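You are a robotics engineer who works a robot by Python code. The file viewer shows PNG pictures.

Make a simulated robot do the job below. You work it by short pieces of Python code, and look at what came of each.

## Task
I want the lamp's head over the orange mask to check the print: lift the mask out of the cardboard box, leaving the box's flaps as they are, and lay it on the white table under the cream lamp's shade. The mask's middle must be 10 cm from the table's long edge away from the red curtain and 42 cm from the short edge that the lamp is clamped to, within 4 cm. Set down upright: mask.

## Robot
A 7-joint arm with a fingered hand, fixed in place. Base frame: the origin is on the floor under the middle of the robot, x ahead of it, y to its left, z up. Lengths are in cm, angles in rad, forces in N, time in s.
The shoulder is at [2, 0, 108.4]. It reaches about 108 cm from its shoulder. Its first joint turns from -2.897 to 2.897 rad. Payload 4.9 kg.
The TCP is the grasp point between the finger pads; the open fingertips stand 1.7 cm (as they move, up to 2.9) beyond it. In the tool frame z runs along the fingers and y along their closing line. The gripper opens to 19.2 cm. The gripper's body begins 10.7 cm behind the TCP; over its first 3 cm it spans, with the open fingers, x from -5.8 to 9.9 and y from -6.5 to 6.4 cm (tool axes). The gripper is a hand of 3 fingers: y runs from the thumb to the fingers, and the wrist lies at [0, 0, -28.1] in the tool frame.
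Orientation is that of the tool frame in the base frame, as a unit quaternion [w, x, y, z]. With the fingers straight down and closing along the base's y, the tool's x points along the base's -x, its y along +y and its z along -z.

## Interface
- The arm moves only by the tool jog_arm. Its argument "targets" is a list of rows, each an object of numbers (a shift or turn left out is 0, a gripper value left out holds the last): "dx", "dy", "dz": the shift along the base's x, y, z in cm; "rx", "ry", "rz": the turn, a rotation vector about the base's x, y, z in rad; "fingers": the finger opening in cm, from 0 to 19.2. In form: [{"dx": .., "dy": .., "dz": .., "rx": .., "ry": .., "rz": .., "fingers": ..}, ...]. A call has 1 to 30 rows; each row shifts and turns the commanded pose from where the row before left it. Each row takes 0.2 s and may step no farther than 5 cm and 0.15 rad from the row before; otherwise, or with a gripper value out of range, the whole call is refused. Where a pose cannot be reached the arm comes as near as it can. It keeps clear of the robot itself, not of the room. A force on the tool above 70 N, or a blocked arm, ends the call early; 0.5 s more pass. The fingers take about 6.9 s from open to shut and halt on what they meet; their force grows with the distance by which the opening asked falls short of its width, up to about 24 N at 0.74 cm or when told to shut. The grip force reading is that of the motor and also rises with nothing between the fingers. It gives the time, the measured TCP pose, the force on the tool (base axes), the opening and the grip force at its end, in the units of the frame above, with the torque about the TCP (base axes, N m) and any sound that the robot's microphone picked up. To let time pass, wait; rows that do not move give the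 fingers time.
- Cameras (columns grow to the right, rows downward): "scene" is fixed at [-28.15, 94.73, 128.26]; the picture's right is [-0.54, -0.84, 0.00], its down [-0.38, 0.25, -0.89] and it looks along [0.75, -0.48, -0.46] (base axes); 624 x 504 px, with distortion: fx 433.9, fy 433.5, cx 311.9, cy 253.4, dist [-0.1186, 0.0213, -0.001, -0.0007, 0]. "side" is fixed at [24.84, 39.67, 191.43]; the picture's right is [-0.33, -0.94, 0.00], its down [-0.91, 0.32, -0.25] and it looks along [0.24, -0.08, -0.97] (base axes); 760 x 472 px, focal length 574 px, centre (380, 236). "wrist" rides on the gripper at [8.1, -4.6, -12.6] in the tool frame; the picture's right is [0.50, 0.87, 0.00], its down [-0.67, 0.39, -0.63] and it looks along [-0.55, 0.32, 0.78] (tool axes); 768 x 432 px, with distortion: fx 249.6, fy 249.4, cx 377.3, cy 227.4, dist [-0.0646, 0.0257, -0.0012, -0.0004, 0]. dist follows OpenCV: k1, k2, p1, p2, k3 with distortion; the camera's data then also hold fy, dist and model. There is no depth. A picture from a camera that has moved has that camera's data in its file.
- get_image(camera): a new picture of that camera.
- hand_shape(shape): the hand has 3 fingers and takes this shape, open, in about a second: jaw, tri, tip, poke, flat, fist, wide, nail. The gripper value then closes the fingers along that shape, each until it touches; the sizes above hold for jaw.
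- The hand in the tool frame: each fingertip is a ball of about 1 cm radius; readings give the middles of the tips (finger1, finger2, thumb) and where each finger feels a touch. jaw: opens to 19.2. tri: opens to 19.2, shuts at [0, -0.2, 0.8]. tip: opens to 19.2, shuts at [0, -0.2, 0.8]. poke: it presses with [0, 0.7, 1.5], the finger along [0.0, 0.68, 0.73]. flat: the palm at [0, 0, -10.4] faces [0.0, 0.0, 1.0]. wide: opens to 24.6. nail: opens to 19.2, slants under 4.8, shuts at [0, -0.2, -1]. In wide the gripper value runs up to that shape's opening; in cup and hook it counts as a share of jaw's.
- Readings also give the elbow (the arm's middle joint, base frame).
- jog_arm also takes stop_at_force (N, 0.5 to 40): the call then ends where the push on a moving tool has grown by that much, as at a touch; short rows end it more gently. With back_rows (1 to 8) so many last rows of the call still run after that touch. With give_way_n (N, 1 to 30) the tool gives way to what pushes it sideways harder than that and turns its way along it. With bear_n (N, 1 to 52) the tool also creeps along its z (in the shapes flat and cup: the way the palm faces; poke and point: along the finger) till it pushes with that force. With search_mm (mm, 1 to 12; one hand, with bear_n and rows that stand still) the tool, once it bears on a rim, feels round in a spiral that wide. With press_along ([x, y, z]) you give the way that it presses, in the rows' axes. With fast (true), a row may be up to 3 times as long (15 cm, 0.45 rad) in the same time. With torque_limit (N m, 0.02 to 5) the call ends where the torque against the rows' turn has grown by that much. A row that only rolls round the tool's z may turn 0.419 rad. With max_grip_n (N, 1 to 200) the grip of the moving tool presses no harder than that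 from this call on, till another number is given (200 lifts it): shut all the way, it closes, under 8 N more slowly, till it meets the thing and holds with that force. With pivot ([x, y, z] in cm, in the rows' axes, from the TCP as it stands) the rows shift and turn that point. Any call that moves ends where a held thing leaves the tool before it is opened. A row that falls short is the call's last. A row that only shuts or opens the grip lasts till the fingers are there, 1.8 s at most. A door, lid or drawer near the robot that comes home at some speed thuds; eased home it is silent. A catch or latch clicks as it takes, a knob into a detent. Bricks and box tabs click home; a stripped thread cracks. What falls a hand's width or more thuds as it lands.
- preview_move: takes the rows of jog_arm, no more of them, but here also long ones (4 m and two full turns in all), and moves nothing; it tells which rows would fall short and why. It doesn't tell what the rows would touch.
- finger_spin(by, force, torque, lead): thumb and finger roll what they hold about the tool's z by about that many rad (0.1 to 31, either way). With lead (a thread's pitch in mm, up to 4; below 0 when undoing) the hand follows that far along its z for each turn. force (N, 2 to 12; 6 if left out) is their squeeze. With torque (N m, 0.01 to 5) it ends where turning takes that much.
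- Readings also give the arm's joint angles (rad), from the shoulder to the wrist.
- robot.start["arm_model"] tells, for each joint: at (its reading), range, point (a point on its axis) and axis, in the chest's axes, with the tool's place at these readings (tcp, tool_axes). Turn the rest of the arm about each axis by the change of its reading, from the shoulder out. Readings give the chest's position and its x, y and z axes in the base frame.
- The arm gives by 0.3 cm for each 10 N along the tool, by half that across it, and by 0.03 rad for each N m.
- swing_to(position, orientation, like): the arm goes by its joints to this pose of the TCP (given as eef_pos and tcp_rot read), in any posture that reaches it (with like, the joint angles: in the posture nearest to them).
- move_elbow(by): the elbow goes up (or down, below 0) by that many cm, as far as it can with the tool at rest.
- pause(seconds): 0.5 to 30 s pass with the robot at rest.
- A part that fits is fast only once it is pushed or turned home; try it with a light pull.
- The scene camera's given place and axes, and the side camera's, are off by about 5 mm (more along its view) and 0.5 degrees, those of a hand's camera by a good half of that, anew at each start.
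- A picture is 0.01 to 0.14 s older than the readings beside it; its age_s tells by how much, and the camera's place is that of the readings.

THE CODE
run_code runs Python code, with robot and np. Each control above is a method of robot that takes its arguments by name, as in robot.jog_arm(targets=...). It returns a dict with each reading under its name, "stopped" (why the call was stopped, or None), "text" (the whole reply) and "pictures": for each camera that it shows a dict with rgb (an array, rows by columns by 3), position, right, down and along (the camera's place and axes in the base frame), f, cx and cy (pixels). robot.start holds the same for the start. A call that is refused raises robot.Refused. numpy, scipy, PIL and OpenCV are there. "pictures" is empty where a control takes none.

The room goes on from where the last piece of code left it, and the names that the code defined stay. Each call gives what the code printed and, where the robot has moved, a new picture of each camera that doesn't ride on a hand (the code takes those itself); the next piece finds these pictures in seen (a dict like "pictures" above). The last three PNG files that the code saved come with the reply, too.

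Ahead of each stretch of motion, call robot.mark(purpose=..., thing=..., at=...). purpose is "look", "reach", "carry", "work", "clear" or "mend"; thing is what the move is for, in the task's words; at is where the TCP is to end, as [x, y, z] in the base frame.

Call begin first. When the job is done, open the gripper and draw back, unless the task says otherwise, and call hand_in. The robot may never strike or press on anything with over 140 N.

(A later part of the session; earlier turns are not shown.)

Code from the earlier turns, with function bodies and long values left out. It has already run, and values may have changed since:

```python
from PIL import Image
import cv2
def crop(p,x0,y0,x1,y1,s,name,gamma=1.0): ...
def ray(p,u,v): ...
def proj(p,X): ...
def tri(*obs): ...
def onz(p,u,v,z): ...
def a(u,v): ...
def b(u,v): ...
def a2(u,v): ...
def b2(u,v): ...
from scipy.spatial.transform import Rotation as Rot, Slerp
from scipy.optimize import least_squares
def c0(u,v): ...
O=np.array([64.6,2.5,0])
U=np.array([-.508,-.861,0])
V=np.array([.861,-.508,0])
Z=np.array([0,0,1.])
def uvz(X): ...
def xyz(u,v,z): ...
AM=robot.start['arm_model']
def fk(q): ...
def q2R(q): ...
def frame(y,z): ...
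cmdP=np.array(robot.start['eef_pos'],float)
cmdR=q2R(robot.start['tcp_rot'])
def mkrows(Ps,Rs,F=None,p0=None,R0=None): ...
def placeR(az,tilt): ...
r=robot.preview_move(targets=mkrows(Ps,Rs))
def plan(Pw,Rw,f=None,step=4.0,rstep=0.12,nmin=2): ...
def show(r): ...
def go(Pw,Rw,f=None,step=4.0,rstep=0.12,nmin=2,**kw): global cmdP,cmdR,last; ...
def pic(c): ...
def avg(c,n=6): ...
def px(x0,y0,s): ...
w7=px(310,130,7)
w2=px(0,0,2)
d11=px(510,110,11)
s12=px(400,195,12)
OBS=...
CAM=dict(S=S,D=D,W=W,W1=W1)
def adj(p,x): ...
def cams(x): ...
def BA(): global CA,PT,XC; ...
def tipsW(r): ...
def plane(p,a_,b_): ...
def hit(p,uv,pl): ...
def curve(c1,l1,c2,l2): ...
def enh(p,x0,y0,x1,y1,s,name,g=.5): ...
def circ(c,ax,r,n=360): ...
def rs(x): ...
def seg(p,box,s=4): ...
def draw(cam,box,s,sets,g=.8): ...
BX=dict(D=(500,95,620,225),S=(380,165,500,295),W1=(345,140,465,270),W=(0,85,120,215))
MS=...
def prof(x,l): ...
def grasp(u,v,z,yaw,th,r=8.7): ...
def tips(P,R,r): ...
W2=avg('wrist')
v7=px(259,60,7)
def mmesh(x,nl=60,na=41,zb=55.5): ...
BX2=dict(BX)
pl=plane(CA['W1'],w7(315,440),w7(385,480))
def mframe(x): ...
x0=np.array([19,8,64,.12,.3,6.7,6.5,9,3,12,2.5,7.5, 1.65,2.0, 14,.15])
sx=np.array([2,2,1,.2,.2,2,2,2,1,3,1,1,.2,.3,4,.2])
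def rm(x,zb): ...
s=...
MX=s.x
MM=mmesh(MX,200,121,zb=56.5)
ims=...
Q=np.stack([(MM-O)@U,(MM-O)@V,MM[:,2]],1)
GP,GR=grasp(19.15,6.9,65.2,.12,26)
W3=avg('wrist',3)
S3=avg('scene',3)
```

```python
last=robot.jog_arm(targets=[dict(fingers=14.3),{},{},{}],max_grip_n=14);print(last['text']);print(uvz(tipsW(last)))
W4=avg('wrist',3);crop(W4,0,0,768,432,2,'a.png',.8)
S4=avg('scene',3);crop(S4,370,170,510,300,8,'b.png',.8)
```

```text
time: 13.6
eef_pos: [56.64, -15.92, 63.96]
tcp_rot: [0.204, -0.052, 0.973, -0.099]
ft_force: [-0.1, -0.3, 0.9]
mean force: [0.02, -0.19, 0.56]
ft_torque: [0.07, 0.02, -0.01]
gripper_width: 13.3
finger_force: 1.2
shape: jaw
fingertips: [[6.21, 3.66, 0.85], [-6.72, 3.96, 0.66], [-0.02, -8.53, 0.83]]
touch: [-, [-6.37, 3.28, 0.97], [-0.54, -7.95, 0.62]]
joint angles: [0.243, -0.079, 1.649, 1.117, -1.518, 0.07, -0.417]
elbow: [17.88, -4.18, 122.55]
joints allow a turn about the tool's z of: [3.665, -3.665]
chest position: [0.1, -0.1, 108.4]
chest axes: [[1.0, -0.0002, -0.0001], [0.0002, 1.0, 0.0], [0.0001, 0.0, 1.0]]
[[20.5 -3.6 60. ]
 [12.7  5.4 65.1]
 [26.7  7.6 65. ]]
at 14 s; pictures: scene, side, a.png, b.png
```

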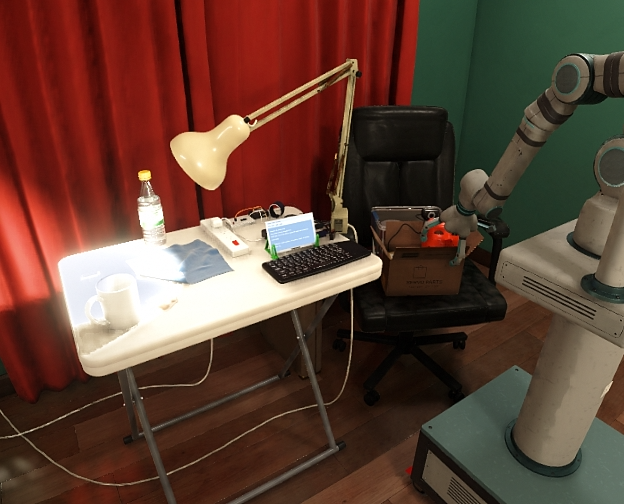

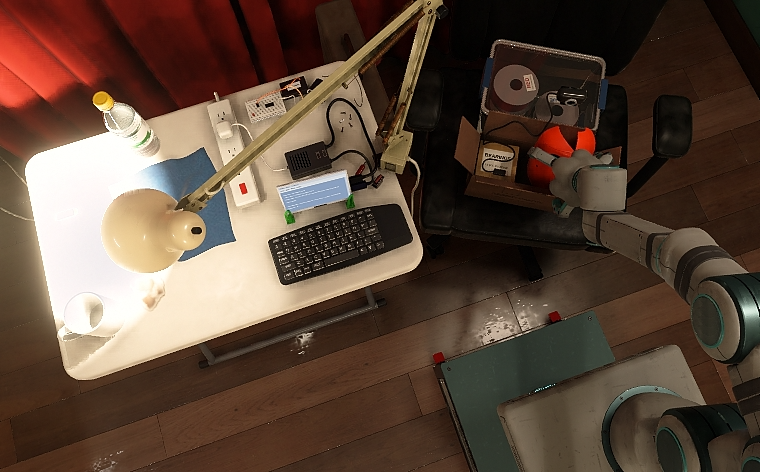

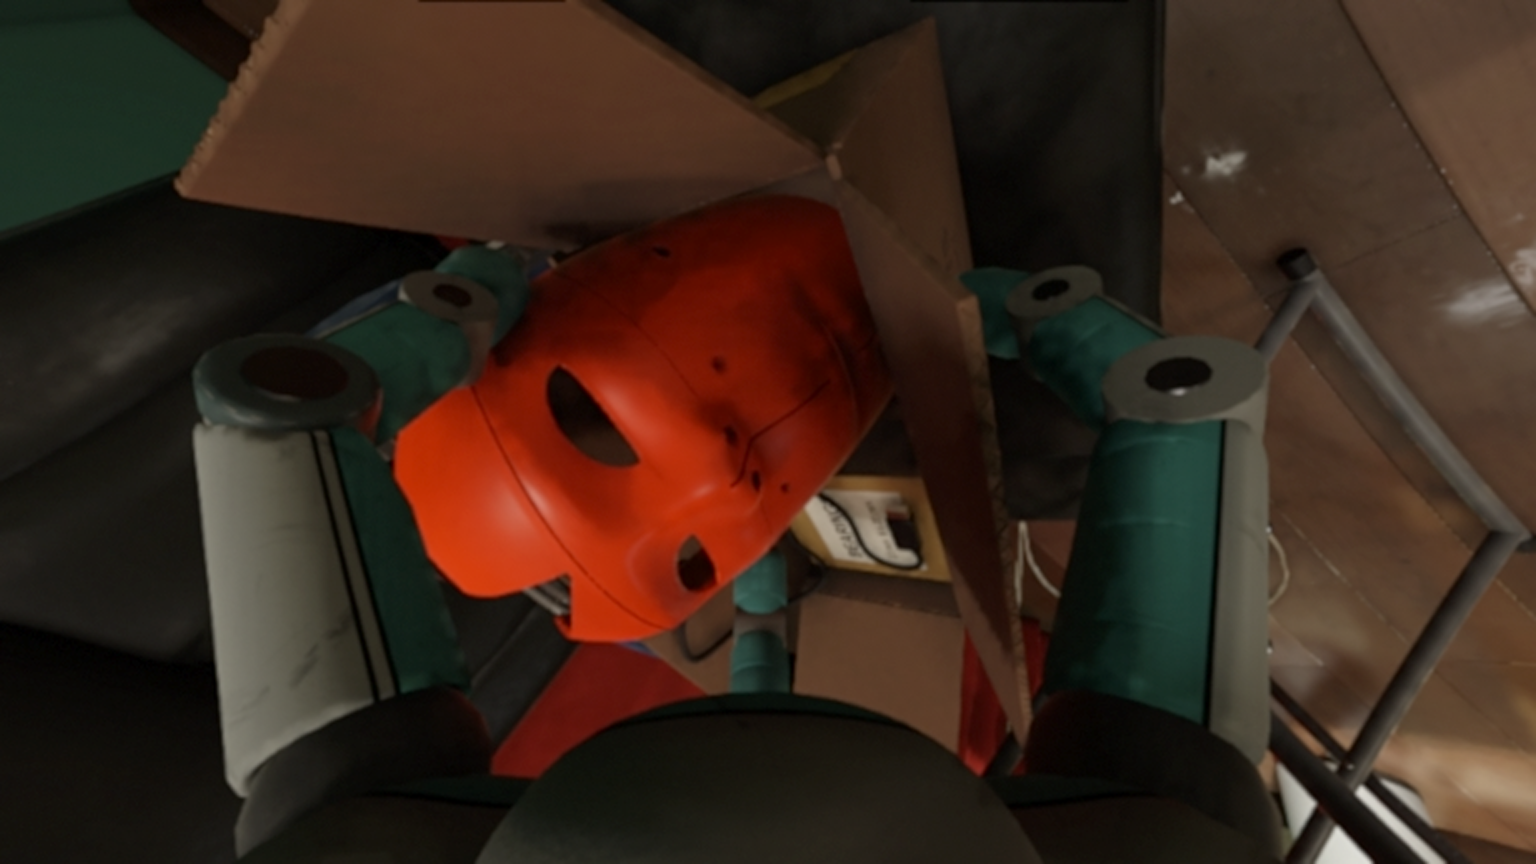

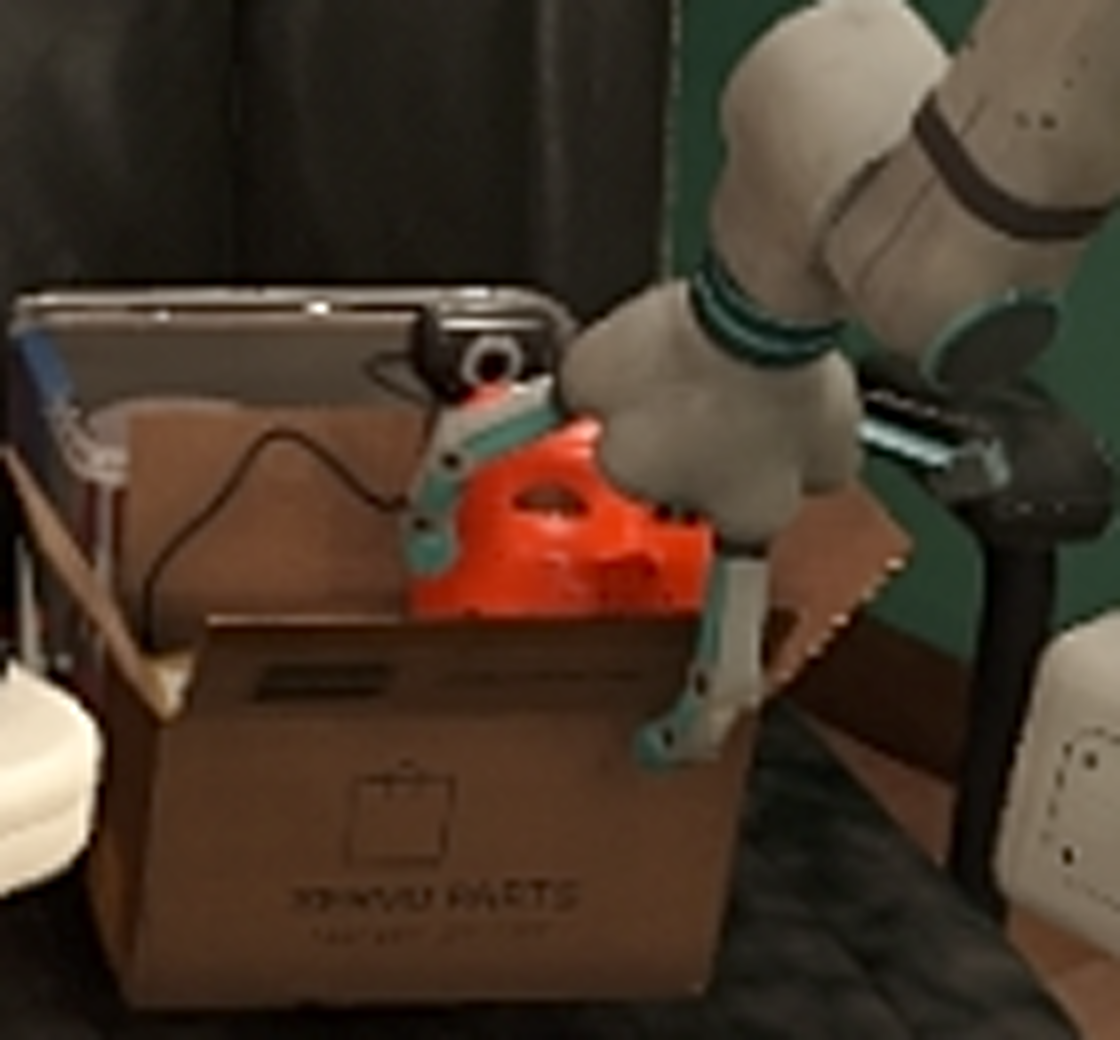

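```python
r=robot.get_image(camera='wrist');print(r['text']);print(uvz(tipsW(r)))
crop(r['pictures']['wrist'],0,0,768,432,2,'a.png',.8)
```

```text
taken
Traceback (most recent call last):
  File "code18", line 1, in <module>
    r=robot.get_image(camera='wrist');print(r['text']);print(uvz(tipsW(r)))
                                                                 ~~~~~^^^
  File "code7", line 50, in tipsW
    def tipsW(r): return np.array(r['eef_pos'])+q2R(r['tcp_rot']).apply(np.array(r['fingertips']))
                                  ~^^^^^^^^^^^
KeyError: 'eef_pos'
at 14 s; pictures: none, as the robot has not moved
```

```python
last=robot.pause(seconds=0.5);print(last['text']);print(uvz(tipsW(last)))
crop(pic('wrist'),0,0,768,432,2,'a.png',.8)
```

```text
time: 14.1
eef_pos: [56.66, -15.91, 63.96]
tcp_rot: [0.201, -0.052, 0.973, -0.099]
ft_force: [-0.1, 0.3, 0.1]
mean force: [0.04, -0.3, -0.01]
ft_torque: [0.02, 0.0, 0.0]
gripper_width: 13.49
finger_force: 0.7
shape: jaw
fingertips: [[6.41, 3.7, 0.84], [-6.72, 3.96, 0.66], [-0.02, -8.48, 0.65]]
touch: [-, [-6.45, 3.28, 1.0], [-0.58, -7.98, 0.68]]
joint angles: [0.243, -0.077, 1.648, 1.119, -1.518, 0.07, -0.417]
elbow: [17.88, -4.18, 122.55]
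chest position: [0.11, -0.1, 108.4]
chest axes: [[1.0, -0.0002, -0.0001], [0.0002, 1.0, 0.0], [0.0001, 0.0, 1.0]]
[[20.6 -3.7 60. ]
 [12.7  5.4 65.1]
 [26.7  7.5 65.2]]
at 14 s; pictures: scene, side, a.png
```

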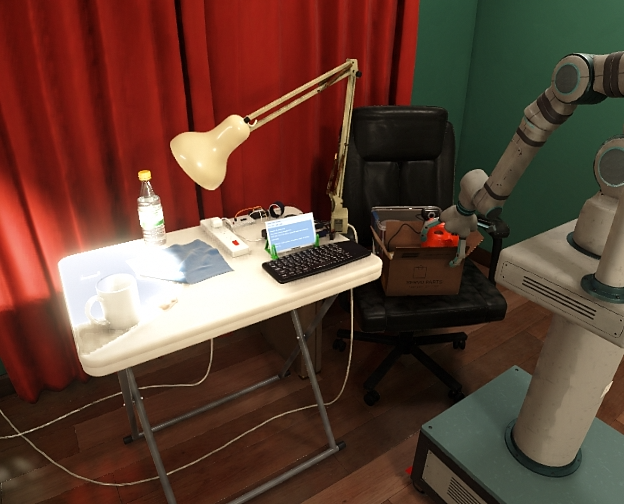

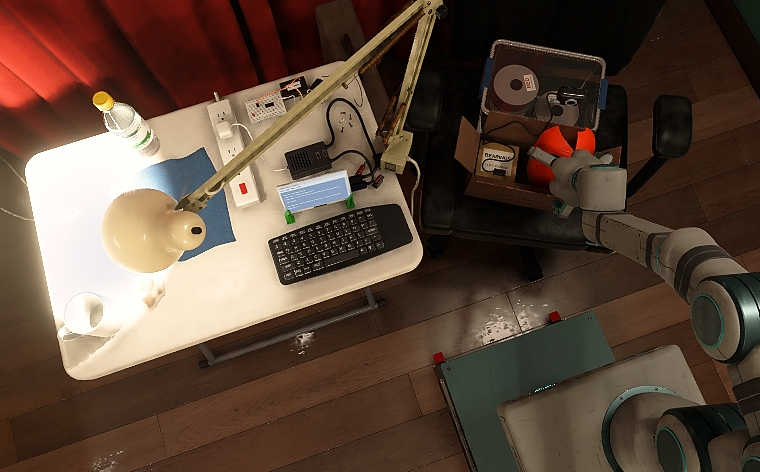

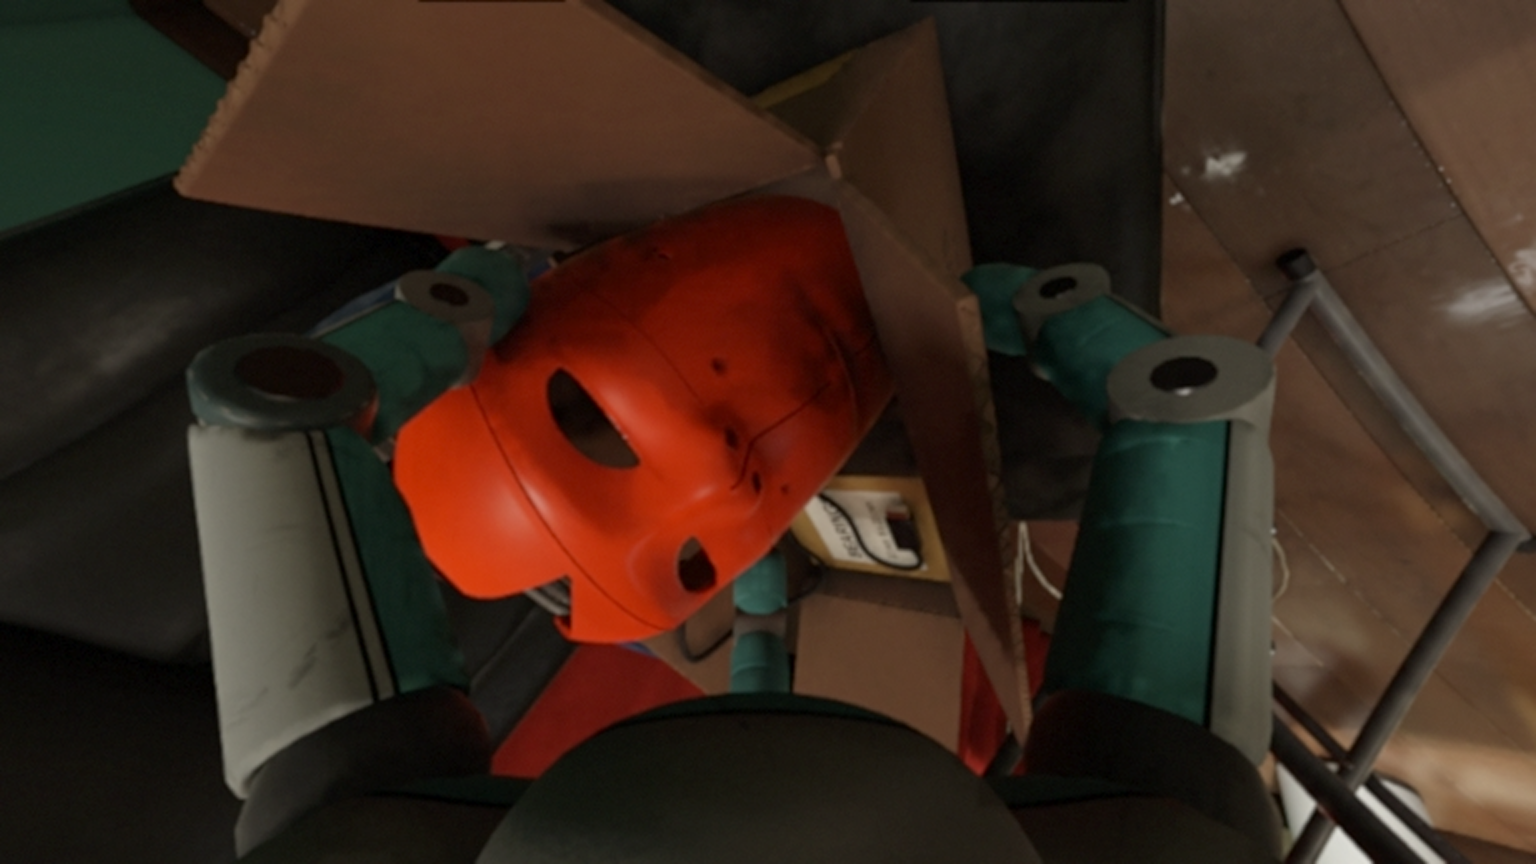

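```python
last=robot.jog_arm(targets=[dict(fingers=13.3),{},{},{}]);print(last['text']);print(uvz(tipsW(last)))
W4=avg('wrist',3);crop(W4,0,0,768,432,2,'a.png',.8)
```

```text
time: 15.4
eef_pos: [56.66, -15.92, 63.96]
tcp_rot: [0.201, -0.052, 0.973, -0.099]
ft_force: [-0.8, 0.7, -0.3]
mean force: [-0.08, -0.26, -0.06]
ft_torque: [0.03, -0.01, 0.02]
gripper_width: 13.38
finger_force: 1.1
shape: jaw
fingertips: [[6.29, 3.59, 0.77], [-6.72, 3.96, 0.66], [-0.07, -8.42, 0.69]]
touch: [-, [-6.42, 3.27, 1.03], [-0.52, -7.89, 0.75]]
joint angles: [0.243, -0.077, 1.648, 1.119, -1.518, 0.07, -0.419]
elbow: [17.88, -4.18, 122.55]
joints allow a turn about the tool's z of: [3.665, -3.665]
chest position: [0.11, -0.1, 108.4]
chest axes: [[1.0, -0.0002, -0.0001], [0.0002, 1.0, 0.0], [0.0001, 0.0, 1.0]]
[[20.6 -3.6 60.1]
 [12.7  5.4 65.1]
 [26.6  7.5 65.2]]
at 15 s; pictures: scene, side, a.png
```

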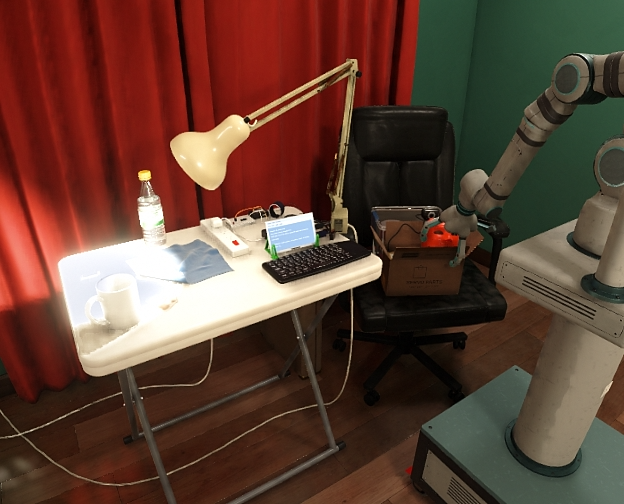

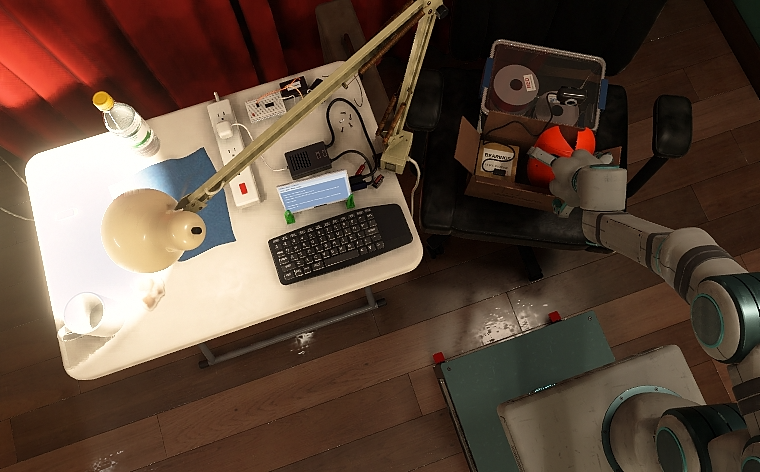

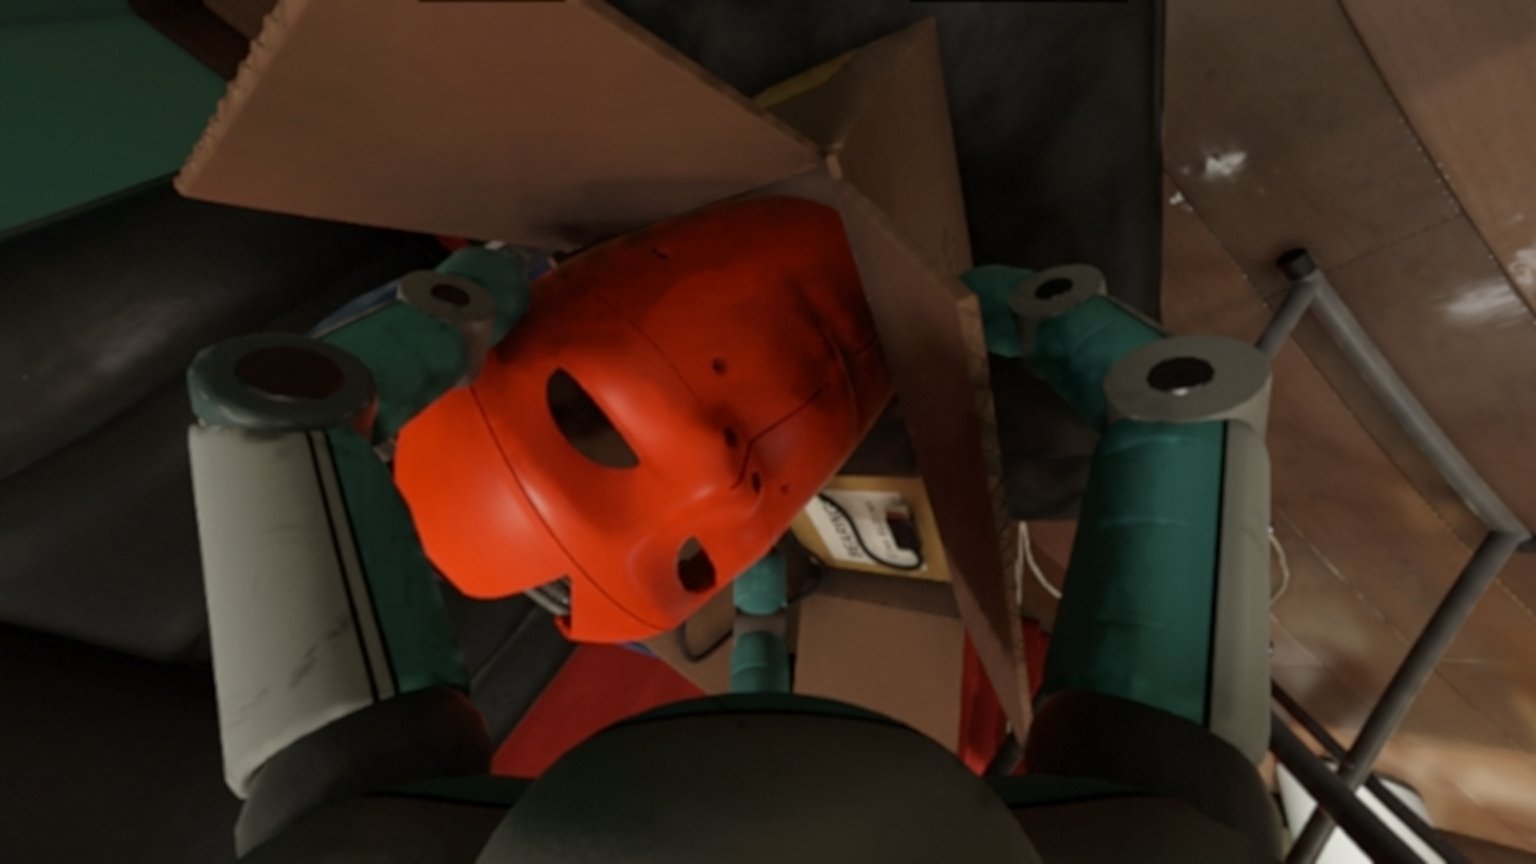

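```python
last=robot.jog_arm(targets=[dict(fingers=12.5),{},{},{}]);print(last['text']);print(uvz(tipsW(last)))
W4=avg('wrist',3);crop(W4,0,0,768,432,2,'a.png',.8)
```

```text
time: 16.9
eef_pos: [56.68, -15.93, 64.0]
tcp_rot: [0.203, -0.052, 0.973, -0.098]
ft_force: [-0.3, 0.2, 0.6]
mean force: [-0.21, -0.35, 0.62]
ft_torque: [0.08, -0.06, -0.02]
gripper_width: 12.51
finger_force: 9.1
shape: jaw
fingertips: [[5.34, 3.08, 0.76], [-6.56, 3.98, 0.69], [-0.01, -8.26, 0.66]]
touch: [-, [-6.29, 3.38, 1.0], [-0.47, -7.79, 0.7]]
joint angles: [0.243, -0.08, 1.649, 1.117, -1.518, 0.07, -0.417]
elbow: [17.88, -4.18, 122.55]
joints allow a turn about the tool's z of: [3.665, -3.665]
chest position: [0.1, -0.1, 108.4]
chest axes: [[1.0, -0.0002, 0.0], [0.0002, 1.0, 0.0], [0.0, 0.0, 1.0]]
[[20.5 -2.6 60.6]
 [12.8  5.3 65.1]
 [26.5  7.4 65.2]]
at 17 s; pictures: scene, side, a.png
```

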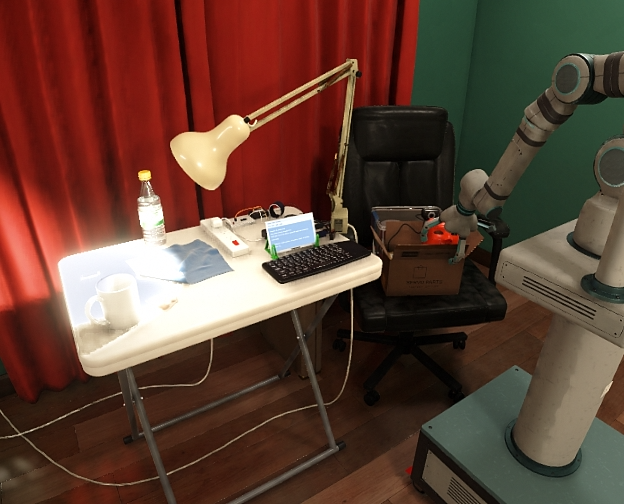

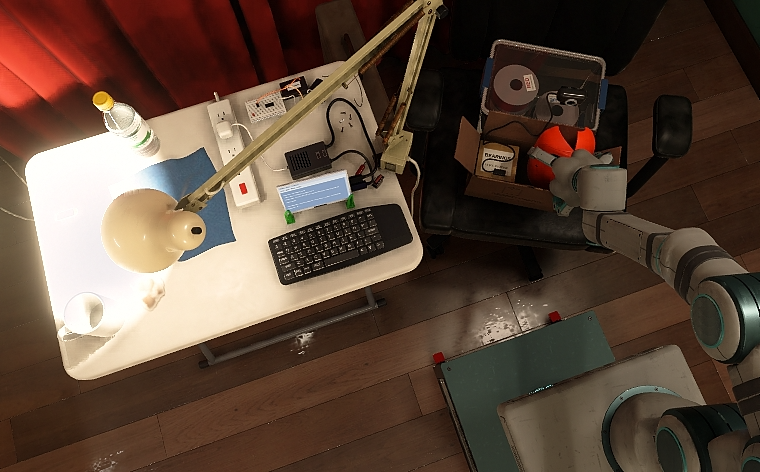

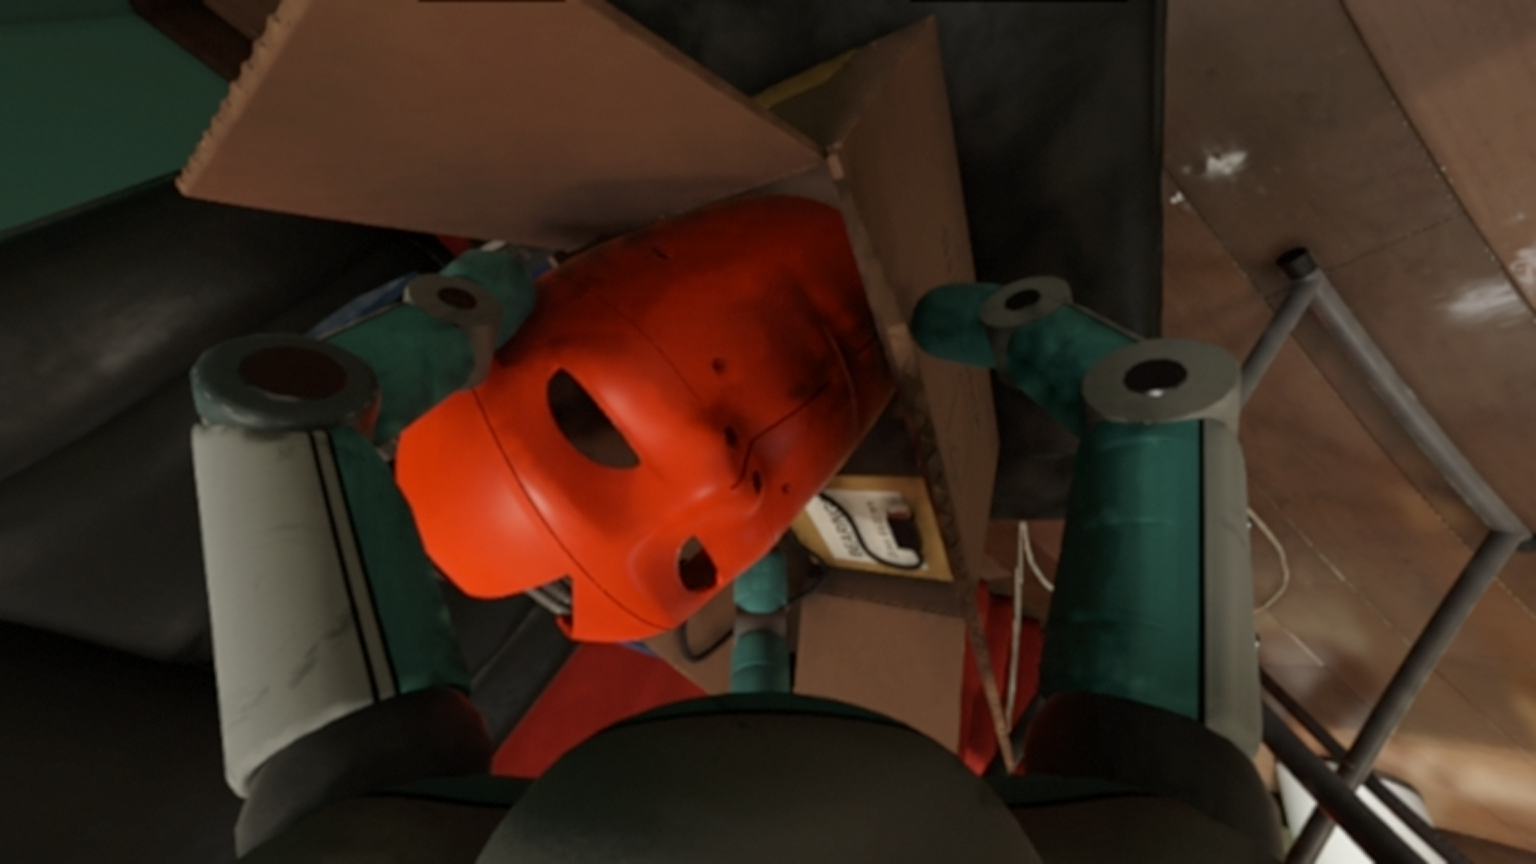

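```python
wc=lambda p:adj(p,XC[12:18]);sc=lambda p:adj(p,XC[:6]);dc=lambda p:adj(p,XC[6:12])
def flapang(p,q,u):
    X=hit(p,q,(xyz(u,0,0),U));v=(X-O)@V;hv=-.65-.35*u/25.6;return round(v,2),round(X[2],2),round(np.degrees(np.arctan2(hv-v,X[2]-60.35)),1)
print('before',flapang(wc(W3),w2(968,298),25.2),flapang(wc(W3),w2(1028,742),.4))
print('now',flapang(wc(W4),w2(903,325),25.2),flapang(wc(W4),w2(1012,768),.4))
S4=avg('scene',4);D4=avg('side',4)
def flapedge(a,L=7.75):
    u=np.linspace(.4,25.2,40);return np.array([xyz(x,-.65-.35*x/25.6-L*np.sin(np.radians(a)),60.35+L*np.cos(np.radians(a))) for x in u])
sets=lambda c:[(proj(c,flapedge(a)),col) for a,col in [(31.5,(0,255,0)),(25,(255,255,0)),(20,(0,255,255)),(15,(255,0,255))]]
Image.fromarray(draw(wc(W4),(380,50,600,400),4,sets(wc(W4)))).save('a.png')
Image.fromarray(draw(dc(D4),(445,110,625,230),7,sets(dc(D4)))).save('b.png')
crop(S4,370,170,510,300,8,'c.png',.8)
```

```text
before (np.float64(-4.88), np.float64(67.07), np.float64(30.0)) (np.float64(-4.34), np.float64(65.99), np.float64(33.1))
now (np.float64(-4.03), np.float64(67.5), np.float64(23.0)) (np.float64(-3.73), np.float64(67.35), np.float64(23.7))
at 17 s; pictures: a.png, b.png, c.png
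```

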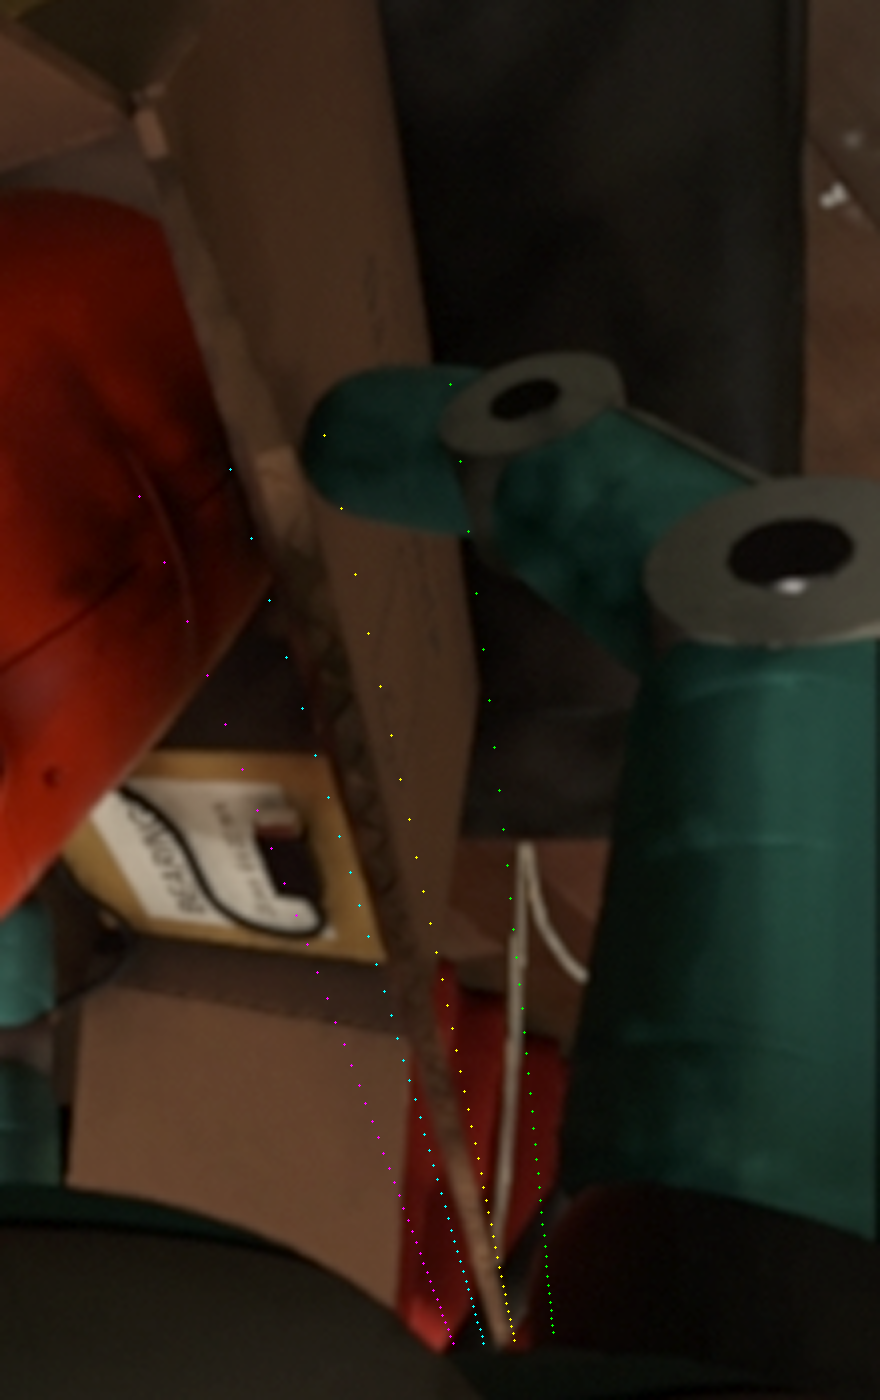

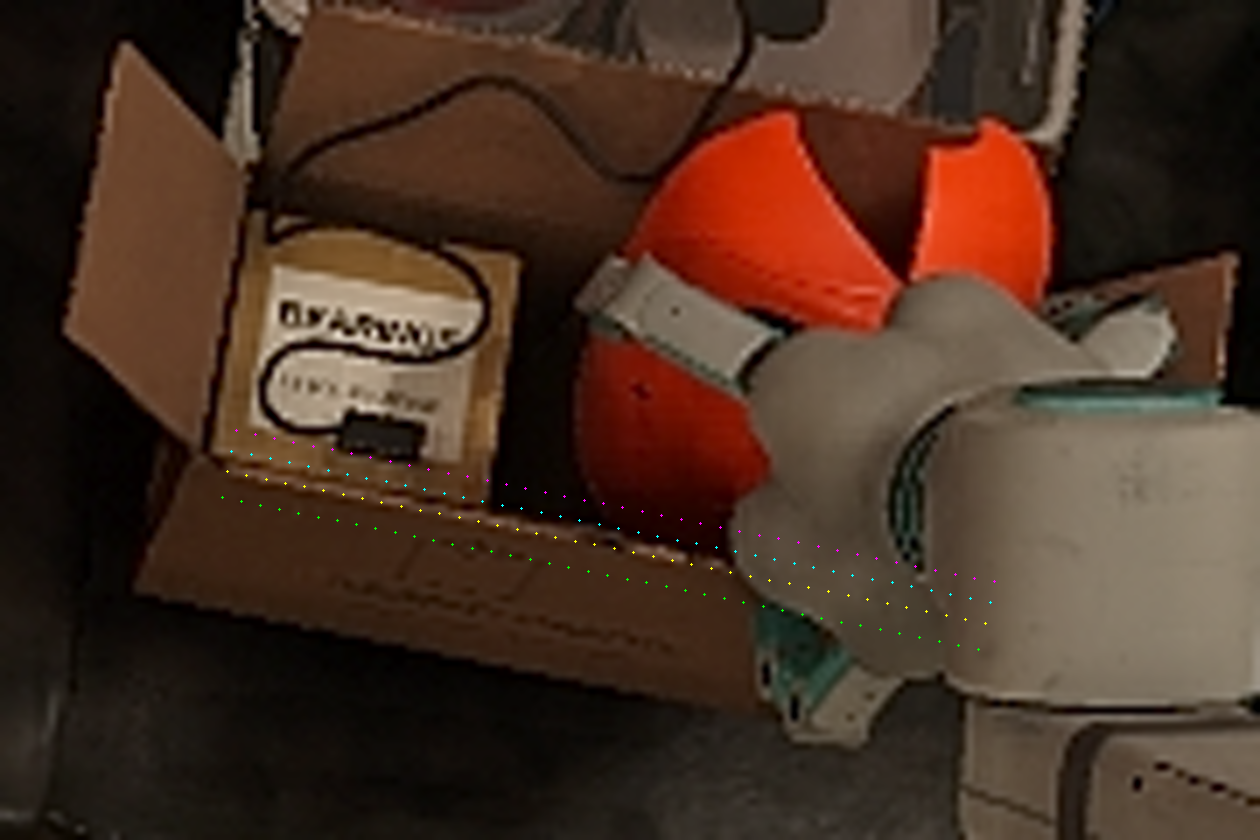

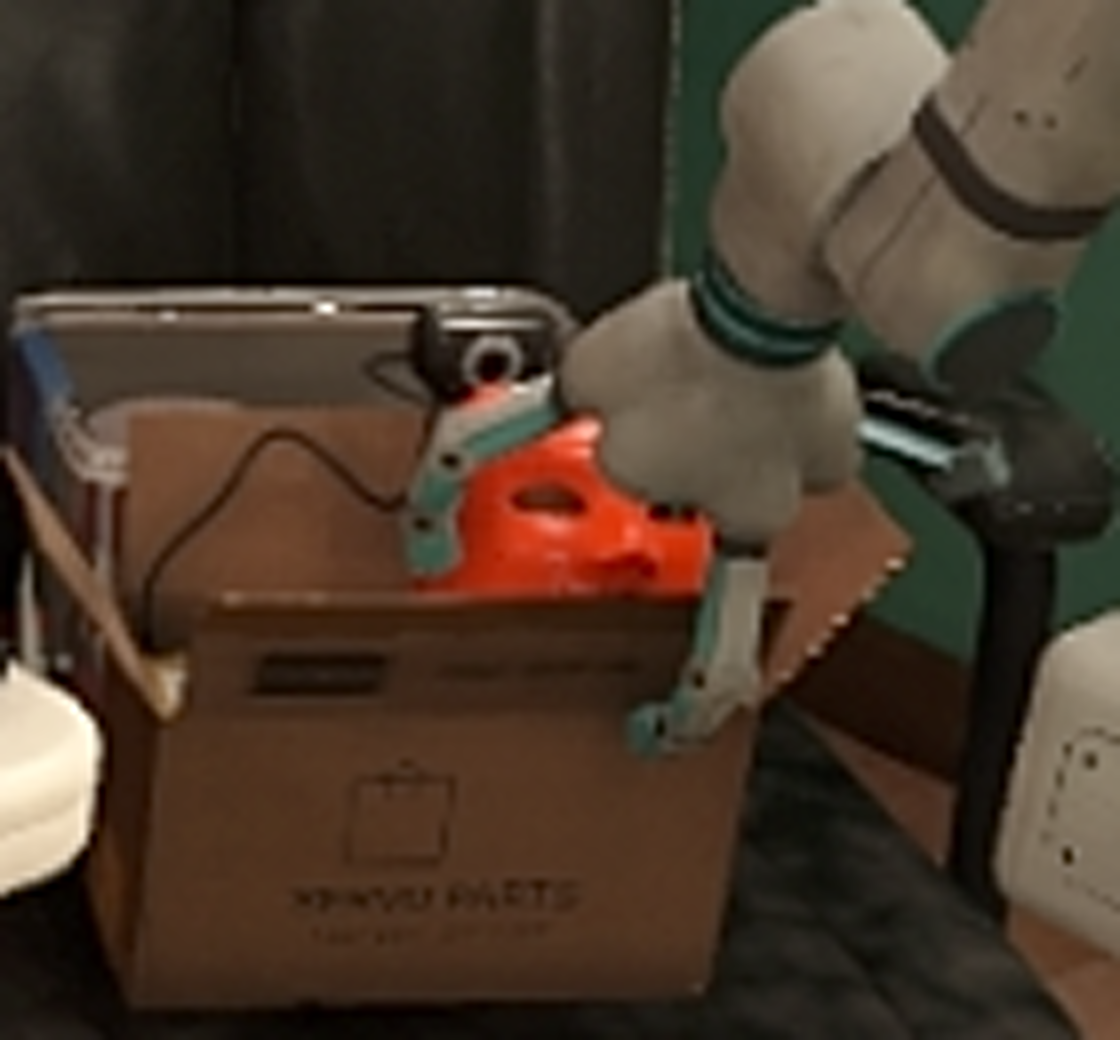

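```python
for n,o in dict(seamend=(v7(950,460),w2(828,392),d11(525,770)),chinseam=(v7(1035,394),w2(866,362),d11(468,830)),nosetip=(v7(778,597),w2(736,499),d11(598,665))).items():
    X,e=tri((CA['W2'],*o[0]),(wc(W3),*o[1]),(CA['D'],*o[2]));print(n,uvz(X),e)
tip0=tipsW(last)[0];Pc0=cmdP.copy();Rc0=cmdR
a0=np.radians(31.5);fd=-V*np.sin(a0)+Z*np.cos(a0);fn=V*np.cos(a0)+Z*np.sin(a0)
def ext(s,phi,out):
    R=Rot.from_rotvec(U/np.linalg.norm(U)*np.radians(phi))
    return tip0+fd*s-fn*out+R.apply(Pc0-tip0),R*Rc0
print(Rot.from_rotvec(U*.3).apply(Z)@V)
KEY=[(.1,2,.05),(.25,5,.12),(.45,9,.2),(.7,13,.25),(1,17,.3),(1.3,21,.3),(1.7,24,.3),(2.2,26.5,.3),(2.9,28,.3),(3.7,28,.3),(4.4,28,.3),(4.8,28,.3)]
PR=[ext(*k) for k in KEY]
print(robot.preview_move(targets=mkrows([p for p,_ in PR]+[ext(14,28,.3)[0]],[R for _,R in PR]+[PR[-1][1]]))['text'])
Mn=mmesh(MX,40,41,56.5)+U*.4
for s_,phi,out in KEY:
    R=Rot.from_rotvec(U*np.radians(phi));X=tip0+fd*s_-fn*out+R.apply(Mn-tip0);v=(X-O)@V;z=X[:,2]
    front=np.where(z<60.35,v+.9,(v+.9)*np.cos(a0)+(z-60.35)*np.sin(a0)).min()
    back=(np.interp(z,[60.35,69],[9.8,12])-v)[z<69].min()
    print(s_,phi,round(front,2),round(back,2),z.min().round(2))
```

```text
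seamend [19.6  0.9 62.3] [0.2, 0.1, 0.29]
chinseam [19.2  0.2 60.1] [0.3, 0.11, 0.25]
nosetip [19.9  1.9 66.8] [0.16, 0.14, 0.07]
-0.2953412027275311
would fall short: row 6, 7, 8, 9, 10, 11, 12 (row 6: joint 3, 5 at its end (1 is at the shoulder); short by 0.7 cm and 0.07 rad; another posture of the arm reaches the last pose)
fingertips at the last pose, as now bent (base frame): [[45.6, -10.0, 72.7], [53.8, -5.8, 80.2], [48.3, -18.6, 81.3]]
0.1 2 0.49 0.73 56.64
0.25 5 0.56 1.42 56.86
0.45 9 0.65 2.09 57.17
0.7 13 0.69 2.42 57.56
1 17 0.58 2.72 58.01
1.3 21 0.59 3.05 58.5
1.7 24 0.54 3.48 59.03
2.2 26.5 0.42 3.98 59.62
2.9 28 0.31 4.59 60.31
3.7 28 0.28 5.18 61.0
4.4 28 0.28 5.7 61.59
4.8 28 0.28 6.0 61.93
at 17 s; pictures: scene, side
```

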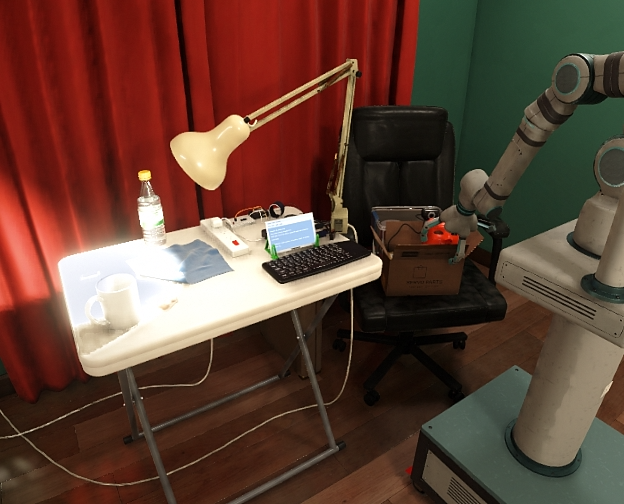

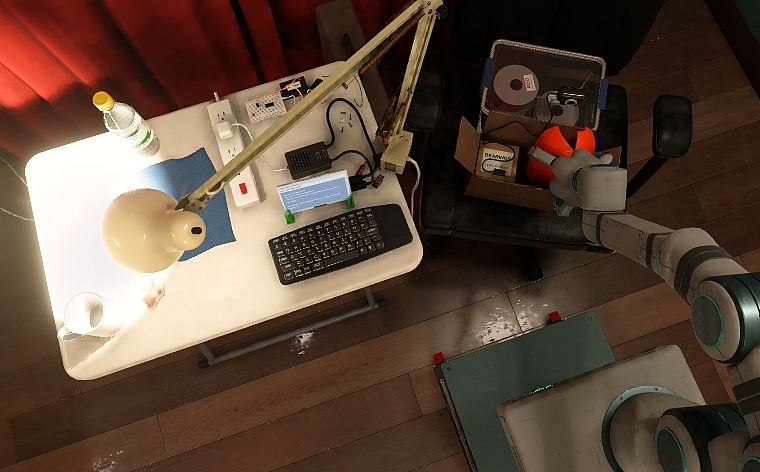

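```python
RG=np.array(AM['range'])
def ik(P,R,q0):
    q0=np.clip(q0,RG[:,0]+1e-3,RG[:,1]-1e-3)
    def f(q):
        p,M,_=fk(q);return np.r_[p-P,30*(Rot.from_matrix(M)*R.inv()).as_rotvec(),.05*(q-q0)]
    s=least_squares(f,q0,bounds=(RG[:,0],RG[:,1]));return s.x,np.linalg.norm(s.fun[:6])
a0=np.radians(25);fd=-V*np.sin(a0)+Z*np.cos(a0);fn=V*np.cos(a0)+Z*np.sin(a0)
def ext(s,phi,out,yaw=0):
    R=Rot.from_rotvec(Z*np.radians(yaw))*Rot.from_rotvec(U/np.linalg.norm(U)*np.radians(phi))
    return tip0+fd*s-fn*out+R.apply(Pc0-tip0),R*Rc0
KEY=[(.1,2,.05),(.25,4.5,.1),(.5,7.5,.15),(.8,10.5,.2),(1.2,13,.2),(1.7,15.5,.2),(2.3,17.5,.2),(3,19,.2),(3.8,19.5,.2),(4.6,19.5,.2),(5.2,19.5,.2),(5.5,19.5,.2)]
for ky in [-.3,0,.3]:
    PR=[ext(*k,k[1]*ky) for k in KEY]+[ext(14,19.5,.2,19.5*ky)]
    q=np.array(last['joint angles']);print(ky)
    for i,(p,R) in enumerate(PR):
        q,e=ik(p,R,q)
        if i%2==0:print('  ',q,round(e,2))
    print(robot.preview_move(targets=mkrows([p for p,_ in PR],[R for _,R in PR]))['text'])
for s_,phi,out in KEY:
    R=Rot.from_rotvec(U*np.radians(phi));X=tip0+fd*s_-fn*out+R.apply(Mn-tip0);v=(X-O)@V;z=X[:,2]
    front=np.where(z<60.35,v+.9,(v+.9)*np.cos(a0)+(z-60.35)*np.sin(a0)).min()
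    print(s_,phi,round(front,2),z.min().round(2))
```

```text
-0.3
   [ 0.31 -0.1   1.66  1.13 -2.09  0.07  0.09] 0.0
   [ 0.35 -0.14  1.66  1.17 -2.64  0.15  0.63] 0.0
   [ 0.33 -0.18  1.66  1.26 -2.71  0.29  0.74] 0.0
   [ 0.3  -0.23  1.66  1.35 -2.7   0.41  0.77] 0.0
   [ 0.28 -0.29  1.65  1.43 -2.68  0.46  0.77] 0.0
   [ 0.28 -0.34  1.63  1.49 -2.66  0.45  0.76] 0.0
   [ 0.23 -0.57  1.39  1.89 -2.52  0.41  0.65] 0.0
every row is in reach
fingertips at the last pose, as now bent (base frame): [[46.9, -10.8, 73.5], [56.4, -8.1, 80.2], [49.7, -20.3, 81.1]]
0
   [ 0.32 -0.1   1.66  1.13 -2.13  0.06  0.12] 0.0
   [ 0.37 -0.13  1.66  1.14 -2.82  0.12  0.76] 0.0
   [ 0.35 -0.18  1.66  1.24 -2.86  0.26  0.81] 0.31
   [ 0.33 -0.24  1.66  1.33 -2.86  0.38  0.82] 0.53
   [ 0.32 -0.31  1.66  1.41 -2.86  0.42  0.83] 0.52
   [ 0.32 -0.38  1.66  1.46 -2.86  0.4   0.83] 0.4
   [ 0.31 -0.64  1.45  1.85 -2.81  0.33  0.78] 0.0
every row is in reach
fingertips at the last pose, as now bent (base frame): [[46.9, -10.8, 73.5], [56.0, -7.2, 80.2], [50.7, -20.0, 81.1]]
0.3
   [ 0.33 -0.1   1.66  1.12 -2.18  0.05  0.15] 0.0
   [ 0.37 -0.13  1.66  1.13 -2.86  0.1   0.76] 0.44
   [ 0.34 -0.19  1.66  1.23 -2.86  0.24  0.76] 1.38
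   [ 0.32 -0.24  1.66  1.33 -2.86  0.35  0.77] 2.12
   [ 0.31 -0.32  1.66  1.4  -2.86  0.39  0.77] 2.35
   [ 0.31 -0.39  1.66  1.46 -2.86  0.37  0.77] 2.22
   [ 0.32 -0.88  1.66  1.78 -2.86  0.2   0.74] 1.1
would fall short: row 4, 5, 6, 7, 8, 9, 10, 11, 12, 13 (row 4: joint 3, 5 at its end (1 is at the shoulder); short by 0.7 cm and 0.07 rad; another posture of the arm reaches the last pose)
fingertips at the last pose, as now bent (base frame): [[46.8, -10.8, 73.5], [55.6, -6.2, 80.2], [51.5, -19.5, 81.1]]
0.1 2 0.5 56.65
0.25 4.5 0.56 56.87
0.5 7.5 0.61 57.21
0.8 10.5 0.64 57.6
1.2 13 0.61 58.1
1.7 15.5 0.49 58.69
2.3 17.5 0.36 59.34
3 19 0.19 60.06
3.8 19.5 0.11 60.82
4.6 19.5 0.11 61.54
5.2 19.5 0.11 62.09
5.5 19.5 0.11 62.36
at 17 s; pictures: scene, side
```

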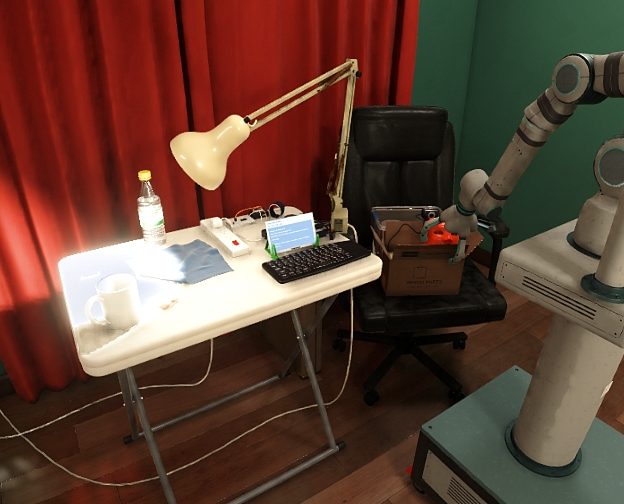

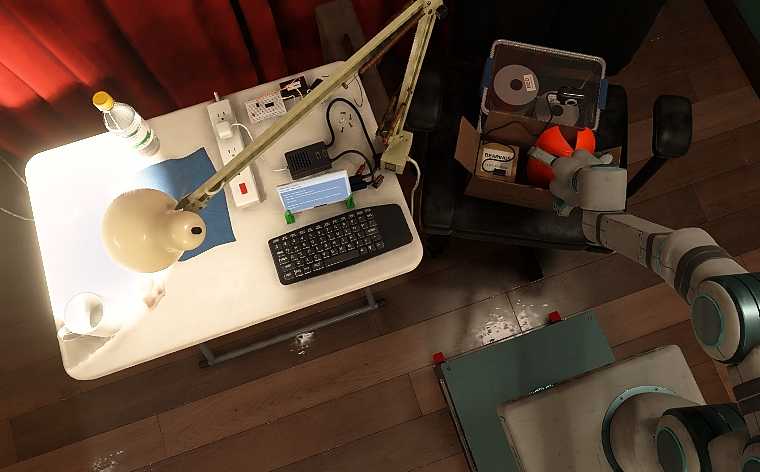

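```python
def ext2(s,phi,out):
    p,R=ext(s,phi,out,-.3*phi);return p-U*.07*phi,R
K=np.array([(0,0,0)]+KEY);t=np.r_[np.linspace(0,3,9)[1:],np.linspace(3,12,13)[1:]]
KK=np.stack([np.interp(t,range(len(K)),K[:,i]) for i in range(3)],1)
PR=[ext2(*k) for k in KK]
def run(PR,F=None,**kw):
    global cmdP,cmdR,last
    last=robot.jog_arm(targets=mkrows([p for p,_ in PR],[R for _,R in PR],F),**kw)
    if last['stopped']: cmdP=np.array(last['eef_pos'],float);cmdR=q2R(last['tcp_rot'])
    else: cmdP=np.array(PR[-1][0]);cmdR=PR[-1][1]
    print(last['text'])
G0=dict(last);Wg=W4
robot.mark(purpose='carry',thing='orange mask',at=[51,64.2,81.5])
run(PR);print(cmdP,uvz(tipsW(last)))
W5=avg('wrist',3);S5=avg('scene',3)
crop(W5,0,0,768,432,2,'a.png',.7)
Image.fromarray(draw(wc(W5),(380,30,600,380),4,sets(wc(W5)),.7)).save('b.png')
crop(S5,370,170,510,300,8,'c.png',.8)
```

```text
time: 21.4
eef_pos: [54.0, -13.12, 70.53]
tcp_rot: [0.327, -0.01, 0.923, -0.204]
ft_force: [0.4, -0.2, -1.3]
ft_torque: [0.03, 0.03, 0.01]
gripper_width: 12.62
finger_force: 12.8
shape: jaw
fingertips: [[5.49, 3.13, 0.84], [-6.52, 3.97, 0.76], [-0.01, -8.28, 0.8]]
touch: [-, [-6.3, 3.22, 0.97], [-0.61, -7.75, 0.92]]
joint angles: [0.253, -0.237, 1.487, 1.56, -2.677, 0.483, 0.794]
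elbow: [15.67, -3.57, 127.88]
joints allow a turn about the tool's z of: [2.269, -3.84]
chest position: [0.1, -0.1, 108.4]
chest axes: [[1.0, -0.0002, 0.0], [0.0002, 1.0, 0.0], [0.0, 0.0, 1.0]]
[ 54.06 -12.98  70.49] [[19.1 -5.  65.5]
 [12.   1.8 72.4]
 [25.9  2.4 73.1]]
at 21 s; pictures: scene, side, a.png, b.png, c.png
```

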